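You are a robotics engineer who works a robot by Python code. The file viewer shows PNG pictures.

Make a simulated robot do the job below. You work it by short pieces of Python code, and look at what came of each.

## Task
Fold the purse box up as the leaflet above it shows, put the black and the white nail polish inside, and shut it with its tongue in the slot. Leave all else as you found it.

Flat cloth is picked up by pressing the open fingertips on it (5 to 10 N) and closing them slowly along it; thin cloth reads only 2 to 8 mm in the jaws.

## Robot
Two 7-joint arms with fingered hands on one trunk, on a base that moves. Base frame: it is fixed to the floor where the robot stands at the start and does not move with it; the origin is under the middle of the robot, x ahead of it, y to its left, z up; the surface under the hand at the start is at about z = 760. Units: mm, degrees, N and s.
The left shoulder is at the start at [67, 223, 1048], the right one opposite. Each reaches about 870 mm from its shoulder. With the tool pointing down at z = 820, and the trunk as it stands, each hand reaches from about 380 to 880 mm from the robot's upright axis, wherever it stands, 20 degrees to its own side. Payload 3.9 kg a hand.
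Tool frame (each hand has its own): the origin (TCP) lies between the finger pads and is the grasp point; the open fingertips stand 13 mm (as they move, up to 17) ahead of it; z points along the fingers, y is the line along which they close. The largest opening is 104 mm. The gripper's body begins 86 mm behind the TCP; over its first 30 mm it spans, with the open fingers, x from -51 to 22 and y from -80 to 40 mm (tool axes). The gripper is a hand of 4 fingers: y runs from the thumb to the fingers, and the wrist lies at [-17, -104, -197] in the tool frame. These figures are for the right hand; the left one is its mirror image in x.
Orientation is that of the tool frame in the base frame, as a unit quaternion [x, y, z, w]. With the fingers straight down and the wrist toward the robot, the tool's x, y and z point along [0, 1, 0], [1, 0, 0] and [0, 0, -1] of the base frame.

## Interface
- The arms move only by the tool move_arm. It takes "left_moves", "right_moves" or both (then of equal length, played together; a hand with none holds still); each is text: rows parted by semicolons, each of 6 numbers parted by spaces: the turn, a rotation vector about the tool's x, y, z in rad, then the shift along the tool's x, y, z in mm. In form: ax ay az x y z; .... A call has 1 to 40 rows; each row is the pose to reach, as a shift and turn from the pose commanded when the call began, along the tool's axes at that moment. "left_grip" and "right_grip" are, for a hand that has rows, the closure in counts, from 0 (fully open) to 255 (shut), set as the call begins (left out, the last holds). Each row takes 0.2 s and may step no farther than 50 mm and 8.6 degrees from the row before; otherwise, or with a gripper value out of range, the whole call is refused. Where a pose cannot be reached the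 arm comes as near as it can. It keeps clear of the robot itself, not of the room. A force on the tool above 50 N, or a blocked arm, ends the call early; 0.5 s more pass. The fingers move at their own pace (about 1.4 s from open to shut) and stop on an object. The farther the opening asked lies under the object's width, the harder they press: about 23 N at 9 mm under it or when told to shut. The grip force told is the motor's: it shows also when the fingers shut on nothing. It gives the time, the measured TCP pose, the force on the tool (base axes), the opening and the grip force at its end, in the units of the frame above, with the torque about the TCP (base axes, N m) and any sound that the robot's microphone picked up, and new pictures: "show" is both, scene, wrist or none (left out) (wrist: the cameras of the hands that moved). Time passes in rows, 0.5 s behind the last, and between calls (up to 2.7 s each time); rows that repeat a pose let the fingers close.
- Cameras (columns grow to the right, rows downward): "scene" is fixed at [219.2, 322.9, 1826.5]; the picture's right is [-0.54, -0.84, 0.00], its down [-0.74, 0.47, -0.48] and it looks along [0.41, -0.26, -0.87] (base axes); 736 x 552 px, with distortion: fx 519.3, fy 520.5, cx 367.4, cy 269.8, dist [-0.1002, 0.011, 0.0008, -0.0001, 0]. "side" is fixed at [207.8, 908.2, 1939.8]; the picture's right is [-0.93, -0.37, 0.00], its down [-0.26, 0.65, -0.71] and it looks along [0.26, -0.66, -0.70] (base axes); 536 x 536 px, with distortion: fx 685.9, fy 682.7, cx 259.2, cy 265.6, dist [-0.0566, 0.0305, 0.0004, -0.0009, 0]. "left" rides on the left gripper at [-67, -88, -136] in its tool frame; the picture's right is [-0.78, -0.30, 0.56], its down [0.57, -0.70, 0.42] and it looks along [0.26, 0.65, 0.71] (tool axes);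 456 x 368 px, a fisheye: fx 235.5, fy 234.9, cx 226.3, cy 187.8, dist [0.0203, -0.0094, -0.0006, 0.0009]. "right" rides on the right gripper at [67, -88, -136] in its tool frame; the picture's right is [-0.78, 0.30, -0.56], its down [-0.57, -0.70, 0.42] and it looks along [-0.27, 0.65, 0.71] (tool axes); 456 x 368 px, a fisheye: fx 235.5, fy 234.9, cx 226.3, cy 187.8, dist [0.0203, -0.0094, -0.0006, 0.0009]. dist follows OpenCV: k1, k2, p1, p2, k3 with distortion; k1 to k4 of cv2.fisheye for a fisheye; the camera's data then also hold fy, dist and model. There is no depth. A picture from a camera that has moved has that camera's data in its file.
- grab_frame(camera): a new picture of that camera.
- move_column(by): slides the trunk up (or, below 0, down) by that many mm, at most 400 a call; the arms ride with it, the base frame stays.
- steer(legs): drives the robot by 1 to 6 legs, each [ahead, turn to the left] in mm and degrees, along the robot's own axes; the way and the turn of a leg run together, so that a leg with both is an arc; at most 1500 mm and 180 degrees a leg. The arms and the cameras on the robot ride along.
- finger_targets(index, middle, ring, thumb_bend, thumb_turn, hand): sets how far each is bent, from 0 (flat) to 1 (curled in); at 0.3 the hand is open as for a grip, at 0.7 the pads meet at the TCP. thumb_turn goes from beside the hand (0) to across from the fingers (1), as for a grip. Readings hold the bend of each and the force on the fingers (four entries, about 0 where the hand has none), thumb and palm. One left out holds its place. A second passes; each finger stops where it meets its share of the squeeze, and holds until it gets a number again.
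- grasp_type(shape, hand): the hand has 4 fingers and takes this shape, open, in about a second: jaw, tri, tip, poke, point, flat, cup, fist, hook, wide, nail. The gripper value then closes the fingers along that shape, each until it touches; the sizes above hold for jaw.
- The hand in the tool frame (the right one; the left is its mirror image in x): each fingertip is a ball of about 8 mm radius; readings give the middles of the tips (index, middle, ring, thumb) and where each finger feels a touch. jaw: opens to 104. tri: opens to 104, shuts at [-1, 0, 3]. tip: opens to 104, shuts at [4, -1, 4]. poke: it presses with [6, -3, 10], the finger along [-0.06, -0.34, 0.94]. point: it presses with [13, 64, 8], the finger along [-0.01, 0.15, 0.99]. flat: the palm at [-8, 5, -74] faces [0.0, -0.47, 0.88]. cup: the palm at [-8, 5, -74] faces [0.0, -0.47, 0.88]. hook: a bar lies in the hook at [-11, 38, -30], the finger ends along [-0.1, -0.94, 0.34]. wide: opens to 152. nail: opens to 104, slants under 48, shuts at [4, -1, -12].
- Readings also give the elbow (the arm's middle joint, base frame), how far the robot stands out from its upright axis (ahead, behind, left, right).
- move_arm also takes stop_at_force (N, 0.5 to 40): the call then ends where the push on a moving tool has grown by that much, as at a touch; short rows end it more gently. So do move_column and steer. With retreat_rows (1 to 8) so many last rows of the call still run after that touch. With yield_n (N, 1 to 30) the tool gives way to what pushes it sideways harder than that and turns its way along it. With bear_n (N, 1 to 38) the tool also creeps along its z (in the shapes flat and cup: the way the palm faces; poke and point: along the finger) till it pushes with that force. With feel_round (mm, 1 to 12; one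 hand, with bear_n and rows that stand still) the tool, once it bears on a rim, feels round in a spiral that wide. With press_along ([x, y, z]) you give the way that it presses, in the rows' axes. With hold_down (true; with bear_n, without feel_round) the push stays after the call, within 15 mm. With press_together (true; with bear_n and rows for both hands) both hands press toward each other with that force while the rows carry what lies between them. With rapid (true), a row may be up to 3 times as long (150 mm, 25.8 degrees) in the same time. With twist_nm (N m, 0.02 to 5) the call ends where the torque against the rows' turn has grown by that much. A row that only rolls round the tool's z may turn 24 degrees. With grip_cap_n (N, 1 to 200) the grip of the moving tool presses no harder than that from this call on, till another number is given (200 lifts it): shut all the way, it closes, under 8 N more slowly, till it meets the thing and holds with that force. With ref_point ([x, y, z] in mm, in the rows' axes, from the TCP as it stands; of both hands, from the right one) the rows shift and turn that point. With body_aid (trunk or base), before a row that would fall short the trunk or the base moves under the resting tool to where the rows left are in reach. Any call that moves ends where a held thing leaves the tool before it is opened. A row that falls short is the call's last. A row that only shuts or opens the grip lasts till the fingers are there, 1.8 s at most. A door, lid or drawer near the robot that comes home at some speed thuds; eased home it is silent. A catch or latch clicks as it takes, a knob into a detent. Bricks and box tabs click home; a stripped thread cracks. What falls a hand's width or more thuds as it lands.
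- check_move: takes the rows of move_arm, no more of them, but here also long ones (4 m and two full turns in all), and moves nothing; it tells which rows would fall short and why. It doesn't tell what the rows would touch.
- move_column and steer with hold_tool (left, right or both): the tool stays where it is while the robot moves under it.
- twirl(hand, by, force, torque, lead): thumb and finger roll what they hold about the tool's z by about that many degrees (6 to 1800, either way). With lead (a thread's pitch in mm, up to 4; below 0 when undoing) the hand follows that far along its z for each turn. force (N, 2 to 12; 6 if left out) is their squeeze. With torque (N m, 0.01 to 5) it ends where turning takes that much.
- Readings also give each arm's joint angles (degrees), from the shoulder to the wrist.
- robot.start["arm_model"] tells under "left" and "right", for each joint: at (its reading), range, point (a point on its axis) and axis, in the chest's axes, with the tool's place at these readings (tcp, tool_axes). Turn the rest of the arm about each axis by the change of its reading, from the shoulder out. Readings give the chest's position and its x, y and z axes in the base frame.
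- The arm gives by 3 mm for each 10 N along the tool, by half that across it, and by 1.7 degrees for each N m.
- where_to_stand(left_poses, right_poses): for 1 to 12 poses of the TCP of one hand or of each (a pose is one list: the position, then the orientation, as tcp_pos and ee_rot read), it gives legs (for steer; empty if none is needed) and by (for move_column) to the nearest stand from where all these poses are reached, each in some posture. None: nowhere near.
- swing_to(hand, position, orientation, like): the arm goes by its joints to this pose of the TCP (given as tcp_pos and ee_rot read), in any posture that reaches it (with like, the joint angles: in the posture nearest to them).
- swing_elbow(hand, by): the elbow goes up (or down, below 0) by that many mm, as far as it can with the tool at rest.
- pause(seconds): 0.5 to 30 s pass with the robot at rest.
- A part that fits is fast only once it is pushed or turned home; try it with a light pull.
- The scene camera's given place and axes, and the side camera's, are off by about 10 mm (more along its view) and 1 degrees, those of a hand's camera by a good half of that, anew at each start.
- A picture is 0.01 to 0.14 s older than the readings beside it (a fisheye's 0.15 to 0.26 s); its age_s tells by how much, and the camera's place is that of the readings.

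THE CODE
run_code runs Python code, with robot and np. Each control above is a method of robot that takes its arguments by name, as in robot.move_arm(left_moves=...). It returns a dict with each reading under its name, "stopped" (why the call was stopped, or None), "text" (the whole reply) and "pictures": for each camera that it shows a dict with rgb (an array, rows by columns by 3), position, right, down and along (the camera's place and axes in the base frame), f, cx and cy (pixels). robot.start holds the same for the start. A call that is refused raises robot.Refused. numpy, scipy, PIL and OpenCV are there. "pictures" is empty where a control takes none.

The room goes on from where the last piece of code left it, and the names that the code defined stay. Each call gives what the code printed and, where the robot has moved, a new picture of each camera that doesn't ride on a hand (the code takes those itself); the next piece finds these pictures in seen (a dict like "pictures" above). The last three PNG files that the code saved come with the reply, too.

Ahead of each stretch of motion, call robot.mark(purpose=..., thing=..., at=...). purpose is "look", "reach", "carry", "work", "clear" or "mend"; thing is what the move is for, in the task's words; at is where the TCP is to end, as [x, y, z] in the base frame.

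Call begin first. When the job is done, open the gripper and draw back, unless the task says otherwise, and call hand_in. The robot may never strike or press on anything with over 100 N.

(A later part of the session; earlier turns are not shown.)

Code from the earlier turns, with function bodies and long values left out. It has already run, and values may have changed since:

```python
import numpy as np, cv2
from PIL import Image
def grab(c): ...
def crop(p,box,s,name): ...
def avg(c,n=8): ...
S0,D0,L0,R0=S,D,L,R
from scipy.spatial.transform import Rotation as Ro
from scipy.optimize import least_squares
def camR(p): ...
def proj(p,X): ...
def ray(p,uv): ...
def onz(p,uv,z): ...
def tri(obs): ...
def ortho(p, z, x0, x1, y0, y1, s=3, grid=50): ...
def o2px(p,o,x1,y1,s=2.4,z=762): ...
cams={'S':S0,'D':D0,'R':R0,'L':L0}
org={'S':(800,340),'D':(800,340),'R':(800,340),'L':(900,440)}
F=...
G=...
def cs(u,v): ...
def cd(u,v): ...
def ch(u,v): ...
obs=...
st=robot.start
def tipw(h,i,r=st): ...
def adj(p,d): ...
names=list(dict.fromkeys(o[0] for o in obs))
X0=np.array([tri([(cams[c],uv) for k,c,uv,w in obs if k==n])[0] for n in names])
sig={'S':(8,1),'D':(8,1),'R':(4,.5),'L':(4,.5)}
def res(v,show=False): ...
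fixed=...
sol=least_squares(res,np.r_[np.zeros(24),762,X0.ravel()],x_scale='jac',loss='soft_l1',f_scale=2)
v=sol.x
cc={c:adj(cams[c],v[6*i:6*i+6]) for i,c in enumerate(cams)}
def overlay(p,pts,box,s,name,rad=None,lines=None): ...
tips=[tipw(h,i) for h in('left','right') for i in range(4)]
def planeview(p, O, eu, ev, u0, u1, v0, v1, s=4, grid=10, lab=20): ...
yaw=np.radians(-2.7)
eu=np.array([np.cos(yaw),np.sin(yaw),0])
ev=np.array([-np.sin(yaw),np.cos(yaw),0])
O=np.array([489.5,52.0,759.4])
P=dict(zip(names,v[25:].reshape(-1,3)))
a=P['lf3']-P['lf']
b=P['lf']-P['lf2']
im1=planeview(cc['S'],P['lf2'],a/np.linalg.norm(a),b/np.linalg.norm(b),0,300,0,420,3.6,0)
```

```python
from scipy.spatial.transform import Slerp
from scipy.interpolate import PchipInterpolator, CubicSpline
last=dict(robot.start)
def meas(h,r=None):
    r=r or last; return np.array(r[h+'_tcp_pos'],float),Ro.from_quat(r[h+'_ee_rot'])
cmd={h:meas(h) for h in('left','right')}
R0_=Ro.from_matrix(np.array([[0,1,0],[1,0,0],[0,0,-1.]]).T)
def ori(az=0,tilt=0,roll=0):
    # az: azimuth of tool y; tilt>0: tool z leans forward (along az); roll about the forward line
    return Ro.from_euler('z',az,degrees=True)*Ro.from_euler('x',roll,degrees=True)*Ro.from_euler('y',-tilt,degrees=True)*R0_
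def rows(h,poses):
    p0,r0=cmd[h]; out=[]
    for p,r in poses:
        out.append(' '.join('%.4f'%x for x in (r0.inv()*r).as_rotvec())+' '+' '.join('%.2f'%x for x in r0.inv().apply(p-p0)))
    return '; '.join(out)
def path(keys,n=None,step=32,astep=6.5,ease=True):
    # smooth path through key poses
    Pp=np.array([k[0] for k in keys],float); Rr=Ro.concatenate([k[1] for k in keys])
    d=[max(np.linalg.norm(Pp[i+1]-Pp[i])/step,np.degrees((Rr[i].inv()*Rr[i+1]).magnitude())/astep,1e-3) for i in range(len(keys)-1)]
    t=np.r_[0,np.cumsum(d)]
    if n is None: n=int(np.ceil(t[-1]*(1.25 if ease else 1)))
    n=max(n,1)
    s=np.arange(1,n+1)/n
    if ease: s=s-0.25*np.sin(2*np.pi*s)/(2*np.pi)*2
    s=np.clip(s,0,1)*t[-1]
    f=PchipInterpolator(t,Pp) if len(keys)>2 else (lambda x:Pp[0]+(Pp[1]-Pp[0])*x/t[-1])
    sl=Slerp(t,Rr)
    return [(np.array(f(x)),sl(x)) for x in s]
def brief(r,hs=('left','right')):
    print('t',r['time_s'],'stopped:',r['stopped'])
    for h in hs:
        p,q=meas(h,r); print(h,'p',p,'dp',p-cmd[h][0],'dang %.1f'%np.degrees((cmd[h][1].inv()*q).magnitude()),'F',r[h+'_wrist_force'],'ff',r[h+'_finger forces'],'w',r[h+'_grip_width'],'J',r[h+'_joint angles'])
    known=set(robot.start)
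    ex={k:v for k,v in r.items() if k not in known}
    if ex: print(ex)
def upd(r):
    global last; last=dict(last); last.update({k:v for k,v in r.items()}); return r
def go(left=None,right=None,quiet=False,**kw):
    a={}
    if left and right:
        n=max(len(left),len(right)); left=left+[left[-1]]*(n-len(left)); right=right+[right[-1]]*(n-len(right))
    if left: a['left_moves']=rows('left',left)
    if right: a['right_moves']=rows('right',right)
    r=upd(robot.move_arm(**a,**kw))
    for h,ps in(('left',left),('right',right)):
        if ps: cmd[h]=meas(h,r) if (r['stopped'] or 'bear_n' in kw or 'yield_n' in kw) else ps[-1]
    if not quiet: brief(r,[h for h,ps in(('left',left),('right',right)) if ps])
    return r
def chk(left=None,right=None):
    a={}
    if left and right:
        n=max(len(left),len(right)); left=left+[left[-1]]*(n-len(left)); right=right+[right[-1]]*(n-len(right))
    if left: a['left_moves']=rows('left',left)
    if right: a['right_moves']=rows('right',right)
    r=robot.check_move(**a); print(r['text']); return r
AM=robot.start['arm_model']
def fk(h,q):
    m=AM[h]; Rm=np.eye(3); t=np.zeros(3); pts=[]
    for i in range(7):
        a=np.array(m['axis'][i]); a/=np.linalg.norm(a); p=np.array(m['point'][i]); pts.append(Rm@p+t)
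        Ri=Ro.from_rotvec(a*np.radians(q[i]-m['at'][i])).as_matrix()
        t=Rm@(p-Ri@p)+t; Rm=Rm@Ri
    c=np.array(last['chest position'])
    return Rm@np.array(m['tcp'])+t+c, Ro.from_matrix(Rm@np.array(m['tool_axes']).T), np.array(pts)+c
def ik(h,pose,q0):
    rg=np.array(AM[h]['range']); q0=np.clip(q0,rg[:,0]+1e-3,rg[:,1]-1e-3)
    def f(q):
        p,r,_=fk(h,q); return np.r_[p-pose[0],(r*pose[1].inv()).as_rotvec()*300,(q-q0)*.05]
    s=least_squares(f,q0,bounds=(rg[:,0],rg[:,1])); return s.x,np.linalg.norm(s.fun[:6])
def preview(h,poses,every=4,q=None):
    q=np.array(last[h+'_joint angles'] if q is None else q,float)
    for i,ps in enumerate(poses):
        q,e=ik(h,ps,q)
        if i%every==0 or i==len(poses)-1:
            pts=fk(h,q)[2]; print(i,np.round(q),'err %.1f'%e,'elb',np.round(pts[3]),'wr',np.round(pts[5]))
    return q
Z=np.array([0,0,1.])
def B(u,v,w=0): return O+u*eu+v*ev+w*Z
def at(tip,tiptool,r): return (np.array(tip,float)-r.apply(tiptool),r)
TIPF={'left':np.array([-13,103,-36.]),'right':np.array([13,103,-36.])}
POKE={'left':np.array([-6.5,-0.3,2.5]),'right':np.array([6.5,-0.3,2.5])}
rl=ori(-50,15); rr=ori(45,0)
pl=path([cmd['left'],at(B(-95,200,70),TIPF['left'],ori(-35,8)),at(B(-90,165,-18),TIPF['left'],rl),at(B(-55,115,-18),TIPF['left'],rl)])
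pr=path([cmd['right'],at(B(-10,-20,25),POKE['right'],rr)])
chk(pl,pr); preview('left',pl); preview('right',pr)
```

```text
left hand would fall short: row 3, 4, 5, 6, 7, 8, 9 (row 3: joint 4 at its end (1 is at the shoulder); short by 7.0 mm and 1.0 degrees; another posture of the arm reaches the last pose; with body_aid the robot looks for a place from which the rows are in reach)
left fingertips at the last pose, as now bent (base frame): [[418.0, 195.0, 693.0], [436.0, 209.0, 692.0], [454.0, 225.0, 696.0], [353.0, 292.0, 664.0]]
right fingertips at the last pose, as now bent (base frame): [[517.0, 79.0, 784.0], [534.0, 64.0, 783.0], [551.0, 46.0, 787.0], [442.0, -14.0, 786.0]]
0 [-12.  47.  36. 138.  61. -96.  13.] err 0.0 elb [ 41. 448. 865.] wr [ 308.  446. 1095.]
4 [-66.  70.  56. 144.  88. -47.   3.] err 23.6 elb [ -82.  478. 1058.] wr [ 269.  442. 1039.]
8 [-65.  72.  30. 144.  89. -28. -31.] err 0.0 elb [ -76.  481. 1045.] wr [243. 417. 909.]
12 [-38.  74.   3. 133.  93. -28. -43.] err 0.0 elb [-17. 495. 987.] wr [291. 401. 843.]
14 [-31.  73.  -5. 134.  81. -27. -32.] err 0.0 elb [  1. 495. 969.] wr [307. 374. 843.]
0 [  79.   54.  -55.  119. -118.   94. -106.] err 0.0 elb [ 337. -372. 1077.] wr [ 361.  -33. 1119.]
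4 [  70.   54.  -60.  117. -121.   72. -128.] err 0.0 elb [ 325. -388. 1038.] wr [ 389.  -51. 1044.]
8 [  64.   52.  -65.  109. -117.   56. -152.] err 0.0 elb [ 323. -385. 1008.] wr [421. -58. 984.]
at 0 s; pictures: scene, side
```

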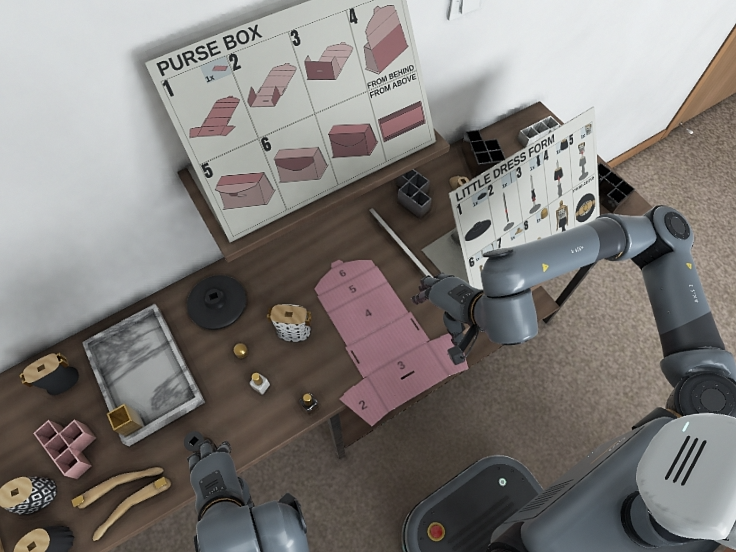

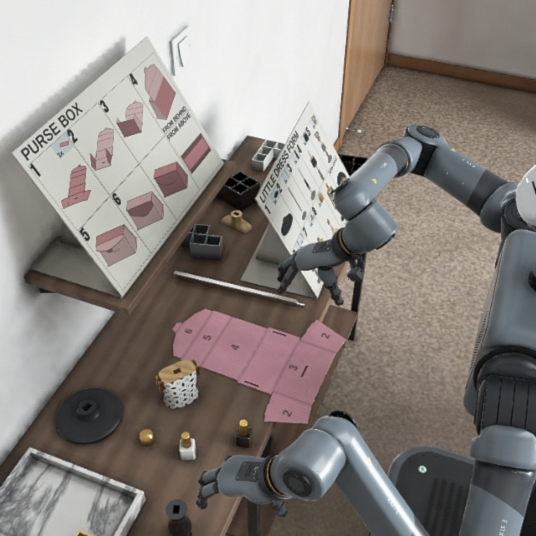

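```python
dS=v[0:6].copy(); dD=v[6:12].copy()
# hand-camera corrections kept in the tool frame
HC={}
for h,c in(('right','R'),('left','L')):
    p,r=meas(h,robot.start); i=list(cams).index(c); d=v[6*i:6*i+6]
    HC[h]=np.r_[r.inv().apply(d[:3]),r.inv().apply(d[3:])]
def fix(c,p):
    if c=='scene': return adj(p,dS)
    if c=='side': return adj(p,dD)
    r=p['tool'][1]; return adj(p,np.r_[r.apply(HC[c][:3]),r.apply(HC[c][3:])])
LOG=[]
def look(c,n=5):
    p=avg(c,n)
    if c in('left','right'): p['tool']=meas(c)
    q=fix(c,p); q['raw']=p; q['name']=c; LOG.append(q); return q
print(tri([(cc['S'],(449,193)),(cc['D'],(256,201))]),tri([(cc['S'],(593,107)),(cc['D'],(309,102))]),onz(cc['D'],(317,298),758),onz(cc['D'],(241,280),758))
print('shelf',tri([(cc['S'],cs(815,105)),(cc['D'],cd(435,275))]))
print('edge',onz(cc['L'],o2px(L0,(100,1040),900,440),757.5),onz(cc['L'],o2px(L0,(500,1044),900,440),757.5),onz(cc['D'],o2px(D0,(1100,815),800,340),757.5))
c0=list(last['chest position'])
for up in (100,160):
    last['chest position']=[c0[0],c0[1],c0[2]+up]
    sL=(cmd['left'][0]+up*Z,cmd['left'][1]); sR=(cmd['right'][0]+up*Z,cmd['right'][1])
    print('up',up)
    pl=path([sL,at(B(-95,200,70),TIPF['left'],ori(-35,8)),at(B(-90,165,-18),TIPF['left'],rl),at(B(-55,115,-18),TIPF['left'],rl),at(B(-50,70,45),TIPF['left'],rl)])
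    preview('left',pl)
    r2=ori(50,15)
    pr=path([sR,at(B(-10,-20,25),POKE['right'],rr),at(B(-90,-165,30),TIPF['right'],r2),at(B(-55,-115,-18),TIPF['right'],r2),at(B(-50,-70,45),TIPF['right'],r2),at(B(-110,0,-20),TIPF['right'],ori(25,15)),at(B(0,0,60),TIPF['right'],ori(25,15))])
    preview('right',pr)
last['chest position']=c0
```

```text
(array([ 641.46, -156.94, 1011.78]), [array([0.6, 1.6]), array([-1.2, -1. ])]) (array([ 657.25, -571.77, 1019.46]), [array([0.2, 0.6]), array([-0.4, -0.4])]) [ 488.24 -159.85  758.  ] [ 677.83 -151.06  758.  ]
shelf (array([ 703.97,  270.57, 1074.88]), [array([-0.1, -0.1]), array([0.1, 0.1])])
edge [469.4  395.28 757.5 ] [467.59 224.44 757.5 ] [ 463.54 -119.37  757.5 ]
up 100
0 [-12.  47.  35. 138.  60. -95.  13.] err 0.0 elb [ 40. 448. 965.] wr [ 310.  448. 1191.]
4 [   2.    9.   37.  144.   38. -115.  -19.] err 6.3 elb [103. 283. 864.] wr [ 272.  437. 1131.]
8 [   3.  -23.   45.  144.   26. -115.  -60.] err 4.2 elb [106. 129. 874.] wr [ 237.  419. 1021.]
12 [ -10.  -19.   39.  122.   43. -100.  -83.] err 0.0 elb [ 46. 145. 868.] wr [260. 424. 861.]
16 [-10. -23.  28. 118.  37. -94. -82.] err 0.0 elb [ 53. 123. 875.] wr [308. 362. 847.]
20 [-16. -23.  16. 129.  35. -95. -72.] err 0.0 elb [ 32. 118. 879.] wr [310. 329. 906.]
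0 [  78.   53.  -56.  119. -119.   94. -105.] err 0.0 elb [ 339. -369. 1174.] wr [ 363.  -29. 1211.]
4 [  72.   50.  -62.  117. -127.   81. -112.] err 0.0 elb [ 339. -368. 1139.] wr [ 378.  -27. 1138.]
8 [  66.   49.  -69.  112. -132.   64. -125.] err 0.0 elb [ 331. -370. 1102.] wr [ 397.  -37. 1050.]
12 [  62.   48.  -76.  103. -127.   44. -147.] err 0.0 elb [ 323. -374. 1081.] wr [419. -61. 978.]
16 [  45.   78.  -78.  124. -142.   22. -145.] err 0.0 elb [ 208. -482. 1116.] wr [ 321. -214.  933.]
20 [  23.   84.  -69.  120. -154.    2. -147.] err 0.0 elb [ 143. -503. 1106.] wr [ 276. -296.  864.]
24 [  24.   72.  -61.  126. -157.   23. -142.] err 0.0 elb [ 169. -483. 1057.] wr [ 291. -199.  902.]
28 [ -23.   35.  -34.  122. -164.   31. -172.] err 52.1 elb [ -22. -372.  914.] wr [ 212. -126.  844.]
32 [ -21.   32.  -31.  123. -164.   36. -172.] err 51.5 elb [ -13. -361.  904.] wr [ 233. -121.  863.]
36 [ -12.   27.  -28.  124. -164.   48. -172.] err 33.6 elb [  32. -343.  885.] wr [ 285. -108.  910.]
37 [  -9.   26.  -27.  124. -164.   51. -172.] err 28.5 elb [  47. -338.  881.] wr [ 299. -105.  923.]
up 160
0 [-12.  48.  35. 138.  60. -95.  13.] err 0.0 elb [  40.  448. 1025.] wr [ 311.  449. 1250.]
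4 [  -4.   14.   35.  144.   41. -109.  -13.] err 0.7 elb [ 73. 311. 930.] wr [ 273.  437. 1190.]
8 [   3.  -22.   45.  143.   23. -112.  -56.] err 0.0 elb [103. 136. 932.] wr [ 237.  421. 1083.]
12 [-14. -22.  37. 127.  38. -96. -77.] err 0.0 elb [ 31. 130. 934.] wr [237. 414. 939.]
16 [ -8. -17.  35. 106.  43. -89. -90.] err 0.0 elb [ 56. 155. 925.] wr [297. 397. 843.]
20 [-12. -23.  25. 114.  37. -87. -84.] err 0.0 elb [ 43. 122. 936.] wr [310. 341. 875.]
22 [-16. -23.  19. 120.  36. -88. -79.] err 0.0 elb [ 31. 119. 938.] wr [310. 329. 906.]
0 [  78.   53.  -56.  119. -119.   94. -104.] err 0.0 elb [ 339. -369. 1234.] wr [ 362.  -29. 1270.]
4 [  72.   50.  -62.  118. -127.   83. -109.] err 0.0 elb [ 339. -368. 1199.] wr [ 374.  -26. 1195.]
8 [  65.   48.  -70.  112. -135.   67. -118.] err 0.0 elb [ 333. -366. 1159.] wr [ 390.  -32. 1102.]
12 [  61.   45.  -78.  101. -136.   47. -134.] err 0.0 elb [ 326. -361. 1127.] wr [ 411.  -49. 1009.]
16 [  52.   55.  -82.  106. -142.   30. -142.] err 0.0 elb [ 286. -410. 1119.] wr [ 379. -123.  952.]
20 [  20.   83.  -68.  119. -163.    3. -140.] err 0.0 elb [ 138. -502. 1156.] wr [ 266. -302.  904.]
24 [  25.   68.  -71.  110. -161.    7. -144.] err 0.0 elb [ 175. -474. 1099.] wr [ 302. -243.  875.]
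28 [ -14.   39.  -38.  113. -164.   26. -172.] err 15.1 elb [  21. -388.  973.] wr [ 233. -136.  867.]
32 [ -20.   32.  -36.  110. -164.   23. -172.] err 59.5 elb [ -12. -359.  963.] wr [ 216. -126.  845.]
36 [ -15.   30.  -33.  113. -164.   32. -172.] err 46.1 elb [  14. -351.  952.] wr [ 259. -116.  884.]
39 [  -9.   27.  -30.  114. -164.   40. -172.] err 32.2 elb [  47. -340.  942.] wr [ 302. -107.  922.]
at 0 s; pictures: none, as the robot has not moved
```

```python
def best(h,pose,seeds=12,pref=None):
    rg=np.array(AM[h]['range']); mid=rg.mean(1); half=(rg[:,1]-rg[:,0])/2
    sg=1 if h=='left' else -1
    pref=np.array([10,45,10*sg,100,40*sg,-50*sg,-20*sg]) if pref is None else np.array(pref)
    def f(q):
        p,r,_=fk(h,q); return np.r_[p-pose[0],(r*pose[1].inv()).as_rotvec()*300,((q-mid)/half)**3*1.5,(q-pref)*.008]
    out=[]; rng=np.random.default_rng(0)
    for i in range(seeds):
        q0=np.clip(pref+(rng.normal(size=7)*35 if i else 0),rg[:,0]+1,rg[:,1]-1)
        s=least_squares(f,q0,bounds=(rg[:,0],rg[:,1]),max_nfev=60); out.append((s.cost,s.x,np.linalg.norm(s.fun[:6])))
    out.sort(key=lambda x:x[0]); q=out[0][1]
    return q,out[0][2],np.min(half-np.abs(q-mid))
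tests=[('right','hold',at(B(-10,-20,8),POKE['right'],ori(45))),
('left','2L start',at(B(-55,115,-18),TIPF['left'],ori(-50,15))),
('left','2L end',at(B(-50,70,45),TIPF['left'],ori(-50,15))),
('left','hold',at(B(45,-5,8),POKE['left'],ori(-85))),
('right','2R start',at(B(-55,-115,-18),TIPF['right'],ori(45,15))),
('right','3 start',at(B(-60,0,-18),TIPF['right'],ori(25,15))),
('right','pinch',(B(11,-10,70),ori(-3,0))),
('right','tongue',(B(50,0,180),ori(-3,80))),
('left','polish',(np.array([594,323,815.]),ori(-60))),
('left','drop',(B(40,-25,60),ori(-93))),
('left','grip end',(B(40,55,35),ori(-3,0,-55))),]
for back,up in((0,140),(120,0),(120,80)):
    last['chest position']=[c0[0]-back,c0[1],c0[2]+up]; print('back',back,'up',up)
    for h,n,ps in tests:
        q,e,m=best(h,ps,3); print('  ',h,n,np.round(q),'err %.1f margin %.0f'%(e,m),'elb',np.round(fk(h,q)[2][3]))
last['chest position']=c0
```

```text
back 0 up 140
   right hold [ 24.  30. -58. 108.  22. -59.  25.] err 0.0 margin 36 elb [ 212. -337.  957.]
   left 2L start [-24.  38. -10. 112.  75. -42. -59.] err 0.0 margin 32 elb [-21. 395. 970.]
   left 2L end [-23.  51. -18. 126.  62. -34. -34.] err 0.0 margin 18 elb [  -9.  438. 1007.]
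   left hold [ 32.  31. -41.  92.  69. -67. -44.] err 0.0 margin 48 elb [250. 338. 983.]
   right 2R start [ -8.  58. -54. 109. -20.  -8.  51.] err 0.0 margin 35 elb [  54. -454. 1011.]
   right 3 start [-20.  22. -54. 104. -43. -33.  53.] err 0.0 margin 40 elb [ -18. -307.  922.]
   right pinch [ 18.   5. -50. 102. -15. -89.  57.] err 0.0 margin 26 elb [ 179. -217.  916.]
   right tongue [ -4.  -1. -49. 101.  60.  51. -80.] err 0.0 margin 22 elb [  72. -197.  897.]
   left polish [ 23.  49. -16.  85.  80. -71. -50.] err 0.0 margin 44 elb [ 204.  425. 1021.]
   left drop [ 37.  34. -43.  97.  76. -72. -44.] err 0.0 margin 43 elb [ 272.  345. 1008.]
   left grip end [ -2.  24. -14. 106.  64. -46.  20.] err 0.0 margin 38 elb [ 90. 335. 919.]
back 120 up 0
   right hold [ 50.  33. -53.  99.  48. -65.  21.] err 0.0 margin 45 elb [ 198. -323.  910.]
   left 2L start [ -5.  44.  -6. 115.  72. -56. -37.] err 0.0 margin 29 elb [-42. 421. 834.]
   left 2L end [ -0.  47.  -8. 124.  67. -58. -22.] err 0.0 margin 20 elb [-22. 431. 845.]
   left hold [ 58.  26. -36.  67.  81. -78. -49.] err 0.0 margin 37 elb [224. 287. 936.]
   right 2R start [ 28.  75. -68. 121.  15. -17.  48.] err 0.0 margin 23 elb [  54. -486.  971.]
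   right 3 start [  2.  22. -49. 119. -12. -57.  36.] err 0.0 margin 25 elb [ -20. -312.  772.]
   right pinch [ 62.  25. -59.  95.  31. -90.  74.] err 0.0 margin 25 elb [ 232. -269.  945.]
   right tongue [ 34.  10. -48.  81. -88. -58. 103.] err 0.0 margin 33 elb [ 136. -235.  818.]
   left polish [ 59.  42. -21.  49.  80. -83. -56.] err 0.0 margin 32 elb [210. 362. 979.]
   left drop [ 64.  28. -39.  68.  88. -83. -51.] err 0.0 margin 32 elb [237. 284. 966.]
   left grip end [ 23.  26. -11.  96.  64. -57.  34.] err 0.0 margin 48 elb [ 97. 336. 820.]
back 120 up 80
   right hold [ 43.  27. -53.  92.  41. -59.  16.] err 0.0 margin 50 elb [ 174. -306.  949.]
   left 2L start [ -4.  37.  -9. 104.  72. -52. -48.] err 0.0 margin 40 elb [-41. 394. 892.]
   left 2L end [ -3.  41. -13. 115.  64. -52. -32.] err 0.0 margin 29 elb [-33. 408. 903.]
   left hold [ 54.  20. -35.  58.  75. -74. -57.] err 0.0 margin 41 elb [214. 262. 988.]
   right 2R start [ 21.  64. -67. 108.   7. -12.  47.] err 0.0 margin 36 elb [  46. -464.  992.]
   right 3 start [ -1.  21. -50. 106. -18. -44.  40.] err 0.0 margin 38 elb [ -35. -305.  848.]
   right pinch [ 45.  12. -49.  87.   9. -87.  63.] err 0.0 margin 28 elb [ 180. -229.  937.]
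   right tongue [ 32.  10. -51.  70. -95. -62. 116.] err 0.1 margin 33 elb [ 126. -232.  891.]
   left polish [ 57.  35. -16.  39.  73. -78. -64.] err 0.0 margin 37 elb [ 215.  336. 1036.]
   left drop [ 58.  22. -38.  62.  82. -79. -58.] err 0.0 margin 36 elb [ 226.  267. 1011.]
   left grip end [ 21.  22. -12.  87.  66. -52.  22.] err 0.0 margin 45 elb [ 86. 319. 886.]
at 0 s; pictures: none, as the robot has not moved
```

```python
last['chest position']=[c0[0],c0[1],c0[2]+140]
tgt=at(B(-10,-20,70),POKE['right'],ori(45))
qT,e,m=best('right',tgt,3); print(qT,e,m)
q0=np.array(last['right_joint angles'])
for s in np.linspace(0,1,11):
    q=q0+(qT-q0)*s; p,r,pts=fk('right',q); print(np.round(p),'z',r.apply([0,0,1]),'wr',np.round(pts[5]),'elb',np.round(pts[3]),'cam',np.round(p+r.apply([67,-88,-136])))
last['chest position']=c0
```

```text
[ 30.35  34.71 -57.39 116.48  27.28 -65.26  28.94] 0.004109849445363277 27.520972233427443
[ 465.  -12. 1072.] z [ 0.  0. -1.] wr [ 360.  -30. 1268.] elb [ 339. -369. 1222.] cam [ 376.   54. 1208.]
[ 401.   63. 1057.] z [-0.3   0.38 -0.88] wr [ 358.  -31. 1255.] elb [ 339. -368. 1197.] cam [ 362.   70. 1228.]
[ 346.  125. 1088.] z [-0.52  0.69 -0.51] wr [ 361.  -34. 1244.] elb [ 338. -368. 1171.] cam [ 373.   70. 1252.]
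[ 325.  165. 1147.] z [-0.51  0.86 -0.02] wr [ 367.  -38. 1232.] elb [ 334. -367. 1144.] cam [ 405.   56. 1259.]
[ 351.  180. 1207.] z [-0.23  0.88  0.41] wr [ 378.  -42. 1218.] elb [ 327. -366. 1119.] cam [ 445.   35. 1239.]
[ 416.  173. 1238.] z [0.23 0.77 0.59] wr [ 390.  -46. 1200.] elb [ 318. -365. 1093.] cam [ 475.   14. 1191.]
[ 495.  149. 1219.] z [0.68 0.58 0.44] wr [ 404.  -50. 1177.] elb [ 306. -363. 1069.] cam [ 482.   -0. 1128.]
[ 560.  117. 1148.] z [0.93 0.37 0.03] wr [ 416.  -54. 1147.] elb [ 293. -361. 1045.] cam [ 465.   -7. 1067.]
[ 584.   83. 1043.] z [ 0.86  0.19 -0.47] wr [ 424.  -57. 1111.] elb [ 276. -359. 1023.] cam [ 434.   -4. 1021.]
[557.  53. 928.] z [ 0.51  0.07 -0.86] wr [ 427.  -58. 1071.] elb [ 258. -356. 1002.] cam [401.   3. 991.]
[483.  28. 832.] z [ 0.  0. -1.] wr [ 421.  -58. 1028.] elb [ 238. -352.  983.] cam [374.  13. 968.]
at 0 s; pictures: none, as the robot has not moved
```

```python
last['chest position']=[c0[0],c0[1],c0[2]+140]
def swingprev(h,q0,qT,show=True):
    a=fk(h,q0)[0]; b=fk(h,qT)[0]; dev=0
    for s in np.linspace(0,1,11):
        q=q0+(qT-q0)*s; p,r,pts=fk(h,q); t=np.clip((p-a)@(b-a)/((b-a)@(b-a)),0,1); dev=max(dev,np.linalg.norm(p-a-t*(b-a)))
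        if show: print(np.round(p),'z',r.apply([0,0,1]),'wr',np.round(pts[5]),'elb',np.round(pts[3]),'cam',np.round(p+r.apply([67,-88,-136])),'tip',np.round(p+r.apply(TIPF[h])))
    return dev
for az,tl in((45,15),(45,25),(55,15),(35,20)):
  for pref in ([10,45,-10,100,-40,-50,20],[0,50,-60,110,-40,0,60],[0,50,-50,110,-70,10,90]):
    tgt=at(B(-110,-165,40),TIPF['right'],ori(az,tl))
    qT,e,m=best('right',tgt,1,pref); print(az,tl,np.round(qT),round(e,2),round(m),swingprev('right',q0,qT,False))
tgt=at(B(-110,-165,40),TIPF['right'],ori(45,15)); qT,e,m=best('right',tgt,3); print(qT,swingprev('right',q0,qT))
last['chest position']=c0
```

```text
45 15 [-27.  70. -39. 122. -32.  -2.  63.] 0.01 22 103.0618984742865
45 15 [-27.  70. -38. 120. -43.  -1.  75.] 0.01 24 92.59846874094387
45 15 [-27.  70. -36. 118. -57.   2.  89.] 0.01 26 83.15824563596745
45 25 [-34.  55. -33. 115. -22.   9.  42.] 0.0 29 123.26664058644113
45 25 [-34.  53. -30. 113. -33.  12.  51.] 0.01 31 115.75433316461518
45 25 [-36.  48. -25. 111. -50.  17.  65.] 0.01 30 107.08095539671984
55 15 [-17.  77. -46. 118. -25.   6.  58.] 0.0 26 92.22286396129702
55 15 [-18.  75. -43. 117. -35.   8.  68.] 0.0 27 83.68987483060361
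55 15 [-21.  72. -36. 114. -51.  13.  82.] 0.0 30 74.49319918104149
35 20 [-40.  51. -31. 120. -38.  -3.  56.] 0.01 24 130.2932002433913
35 20 [-39.  52. -30. 119. -49.  -1.  68.] 0.01 25 119.73808142785812
35 20 [-11.  78. -57. 118. -88. -20. 133.] 0.02 26 92.212759097422
[ 465.  -12. 1072.] z [ 0.  0. -1.] wr [ 360.  -30. 1268.] elb [ 339. -369. 1222.] cam [ 376.   54. 1208.] tip [ 567.    1. 1108.]
[ 435.   11. 1027.] z [-0.22  0.35 -0.91] wr [ 375.  -55. 1232.] elb [ 324. -390. 1180.] cam [ 399.   40. 1196.] tip [ 543.   -8. 1034.]
[ 410.   30. 1002.] z [-0.31  0.66 -0.68] wr [ 385.  -82. 1193.] elb [ 301. -410. 1141.] cam [ 429.   11. 1175.] tip [504. -15. 967.]
[396.  41. 989.] z [-0.23  0.89 -0.39] wr [ 389. -109. 1154.] elb [ 272. -428. 1108.] cam [ 456.  -31. 1137.] tip [453. -17. 915.]
[395.  40. 978.] z [ 0.01  0.99 -0.16] wr [ 386. -137. 1113.] elb [ 236. -443. 1082.] cam [ 469.  -82. 1080.] tip [398. -12. 881.]
[403.  26. 961.] z [ 0.33  0.94 -0.07] wr [ 377. -166. 1072.] elb [ 197. -457. 1063.] cam [ 456. -133. 1012.] tip [350.  -1. 868.]
[411.  -2. 932.] z [ 0.61  0.78 -0.15] wr [ 361. -194. 1032.] elb [ 155. -467. 1052.] cam [ 415. -176.  945.] tip [321.  11. 871.]
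[412. -39. 890.] z [ 0.74  0.56 -0.37] wr [ 337. -222.  994.] elb [ 112. -476. 1049.] cam [ 354. -205.  892.] tip [316.  14. 878.]
[398. -83. 841.] z [ 0.68  0.35 -0.64] wr [ 306. -250.  958.] elb [  70. -481. 1053.] cam [ 286. -217.  861.] tip [334.  -1. 875.]
[ 366. -131.  788.] z [ 0.47  0.22 -0.86] wr [ 267. -276.  927.] elb [  31. -484. 1065.] cam [ 227. -219.  848.] tip [360. -41. 850.]
[ 317. -181.  738.] z [ 0.18  0.18 -0.97] wr [ 222. -300.  901.] elb [  -4. -485. 1083.] cam [ 185. -218.  847.] tip [ 372. -108.  799.]
[-27.16  70.12 -38.69 121.17 -36.5   -1.77  67.61] 98.80702513861681
at 0 s; pictures: none, as the robot has not moved
```

```python
robot.mark(purpose='reach',thing='purse box, right side flap (2)',at=[float(x) for x in np.round(at(B(-55,-115,-18),TIPF['right'],ori(45,15))[0])])
r=upd(robot.move_column(by=140,hold_tool='left')); 
cmd['left']=meas('left'); cmd['right']=meas('right'); brief(r)
r=upd(robot.grasp_type(shape='poke',hand='left')); print(r['left_fingertips'],r['left_bend'])
r=upd(robot.finger_targets(index=0,middle=1,ring=1,hand='right')); print(r['right_fingertips'],r['right_bend']); print(r['text'])
S=look('scene');D=look('side');L=look('left');R=look('right')
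tips=[tipw(h,i,last) for h in('left','right') for i in range(4)]
overlay(D,tips,(160,150,400,536),3.4,'a.png',8)
a=overlay(L,tips[:4],(0,0,456,368),1.7,None,8); b=overlay(R,tips[4:],(0,0,456,368),1.7,None,8); Image.fromarray(np.hstack([a,b])).save('b.png')
```

```text
t 2.8 stopped: None
left p [424.8 434.  905. ] dp [0. 0. 0.] dang 0.0 F [0.5, 0.5, 0.2] ff [0.0, 0.1, 0.0, 0.1, 0.1, 0.0] w 103.8 J [-20.9, 38.9, 21.6, 132.2, 44.3, -77.7, 7.2]
right p [ 464.1  -12.7 1072.2] dp [0. 0. 0.] dang 0.0 F [0.0, 0.7, 0.0] ff [0.0, 0.0, 0.0, 0.0, 0.0, 0.0] w 103.4 J [80.1, 53.1, -54.1, 118.4, -116.9, 96.2, -103.6]
[[-6.5, -8.7, -1.0], [11.5, -3.4, -44.3], [29.8, -6.5, -48.6], [-17.9, 1.8, -33.5]] [0.74, 0.92, 0.92, 1.0, 0.84]
[[12.9, 66.9, -0.9], [-10.7, 15.3, -3.2], [-31.5, 14.7, -0.1], [0.8, -59.7, 1.7]] [0.24, 0.69, 0.65, 0.34, 0.98]
time_s: 5.7
left_tcp_pos: [424.9, 434.0, 905.5]
left_ee_rot: [0.707, 0.707, 0.0, 0.001]
left_wrist_force: [-0.5, -0.7, -0.1]
left_mean force: [-0.06, 0.13, -0.05]
left_ft_torque: [0.0, 0.02, -0.01]
left_grip_width: 0.3
left_gripper_force: 0.1
left_shape: poke
left_bend: [0.75, 0.93, 0.95, 1.0, 0.84]
left_finger forces: [0.0, 0.1, 0.0, 0.0, 0.1, 0.1]
left_fingertips: [[-4.6, -12.9, -3.7], [10.9, -3.5, -46.1], [30.0, -7.6, -54.3], [-18.3, -1.0, -35.6]]
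left_joint angles: [-20.9, 38.9, 21.6, 132.2, 44.3, -77.7, 7.2]
left_elbow: [-8.4, 408.8, 976.7]
right_tcp_pos: [464.1, -12.6, 1072.5]
right_ee_rot: [0.707, 0.707, 0.0, 0.0]
right_wrist_force: [0.4, 0.0, 0.1]
right_mean force: [0.14, 0.19, 0.03]
right_ft_torque: [-0.01, -0.02, 0.0]
right_grip_width: 112.5
right_gripper_force: 0.1
right_shape: fingers
right_bend: [0.24, 0.69, 0.65, 0.34, 0.98]
right_finger forces: [0.1, 0.0, 0.1, 0.1, 0.1, 0.0]
right_fingertips: [[12.9, 66.9, -0.9], [-10.7, 15.3, -3.2], [-31.5, 14.7, -0.1], [0.8, -59.7, 1.7]]
right_joint angles: [80.2, 53.1, -54.1, 118.4, -116.9, 96.3, -103.6]
right_elbow: [339.2, -367.9, 1220.5]
trunk travel left (down, up): [-640.0, 300.0]
robot x, y, heading: [-2.9, -0.6, -0.2]
stands out: [543.0, 235.0, 489.0, 437.0]
chest position: [1.0, 0.7, 1184.8]
chest axes: [[1.0, 0.0, -0.0001], [0.0, 1.0, -0.0001], [0.0001, 0.0001, 1.0]]
at 6 s; pictures: scene, side, a.png, b.png
```

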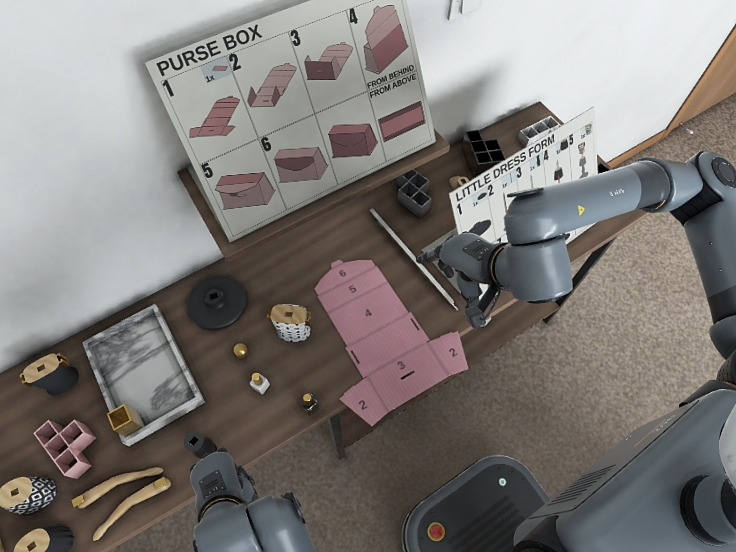

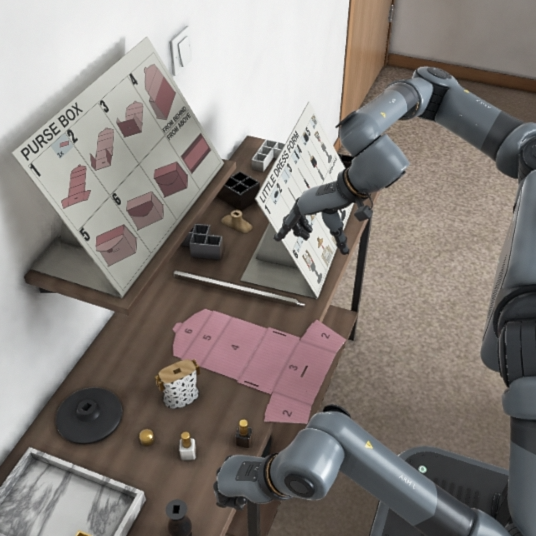

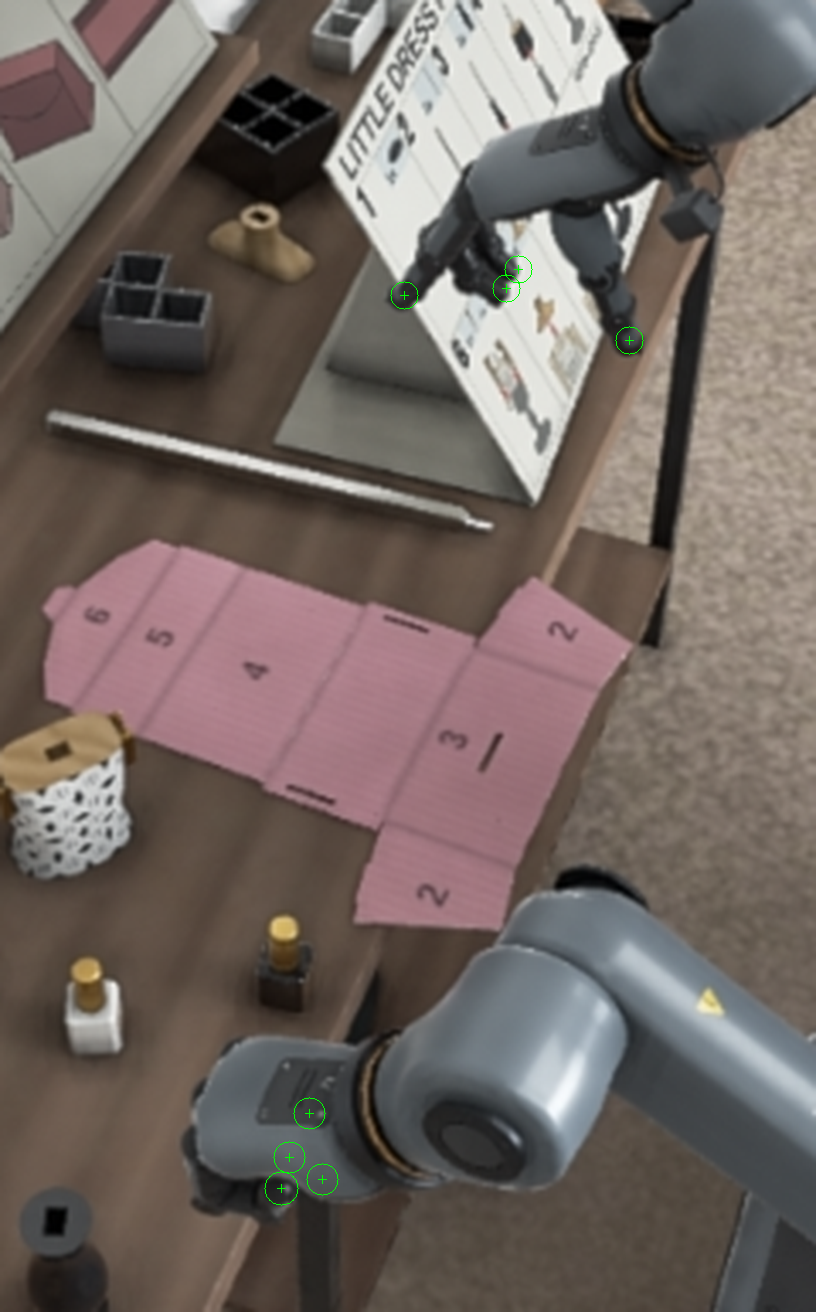

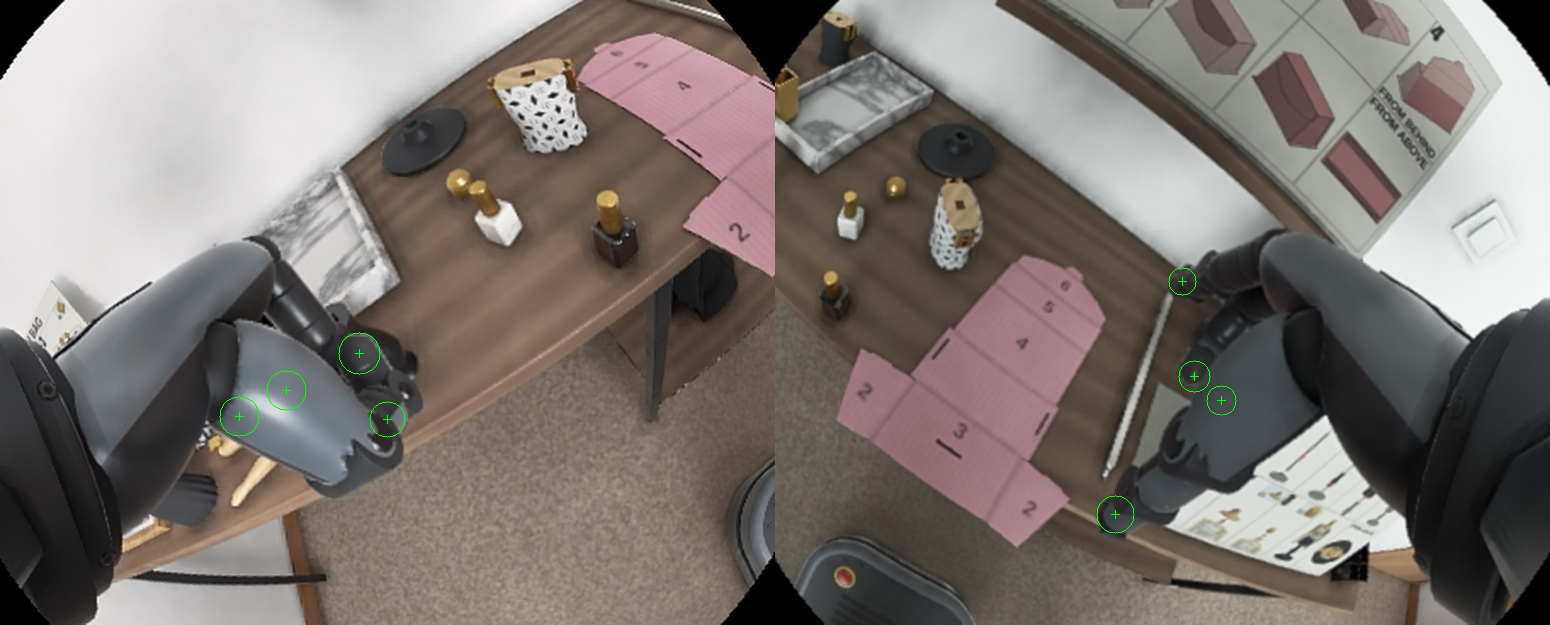

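```python
tgt=at(B(-115,-170,60),TIPF['right'],ori(45,15)); qT,e,m=best('right',tgt,3); print(qT,tgt[0])
r=upd(robot.swing_to(hand='right',position=[float(x) for x in tgt[0]],orientation=[float(x) for x in tgt[1].as_quat()],like=[float(x) for x in qT]))
cmd['right']=tgt; brief(r)
for h in('left','right'): print(r[h+'_fingertips'],r[h+'_bend'])
S=look('scene');D=look('side');L=look('left');R=look('right')
tips=[tipw(h,i,last) for h in('left','right') for i in range(4)]
overlay(D,tips,(250,230,480,480),4.5,'a.png',8)
overlay(R,tips[4:],(0,0,456,368),2.6,'b.png',8);
overlay(S,tips[4:],(400,280,620,480),5,'c.png',8);
```

```text
[-31.31  73.73 -33.99 124.65 -40.17  -1.13  73.23] [ 312.05 -185.35  757.97]
t 9.6 stopped: None
left p [424.7 433.9 905.6] dp [-0.1 -0.1  0.6] dang 0.0 F [0.5, -0.4, 0.3] ff [0.1, 0.0, 0.0, 0.1, 0.1, 0.0] w 0.3 J [-21.0, 38.7, 21.3, 132.0, 44.0, -77.4, 7.1]
right p [ 311.6 -186.3  758.1] dp [-0.45 -0.95  0.13] dang 0.3 F [0.3, -0.8, -0.1] ff [0.0, 0.1, 0.0, 0.0, 0.0, 0.1] w 143.4 J [-31.3, 73.0, -35.2, 125.9, -30.0, -2.9, 62.2]
[[-4.6, -12.9, -3.7], [10.9, -3.5, -46.1], [30.0, -7.6, -54.3], [-18.3, -1.0, -35.6]] [0.75, 0.93, 0.95, 1.0, 0.84]
[[17.6, 94.9, -23.6], [-10.0, -7.3, -55.1], [-29.4, -11.8, -59.0], [0.8, -59.7, 1.7]] [0.0, 1.0, 0.99, 0.3, 0.98]
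at 10 s; pictures: scene, side, a.png, b.png, c.png
```

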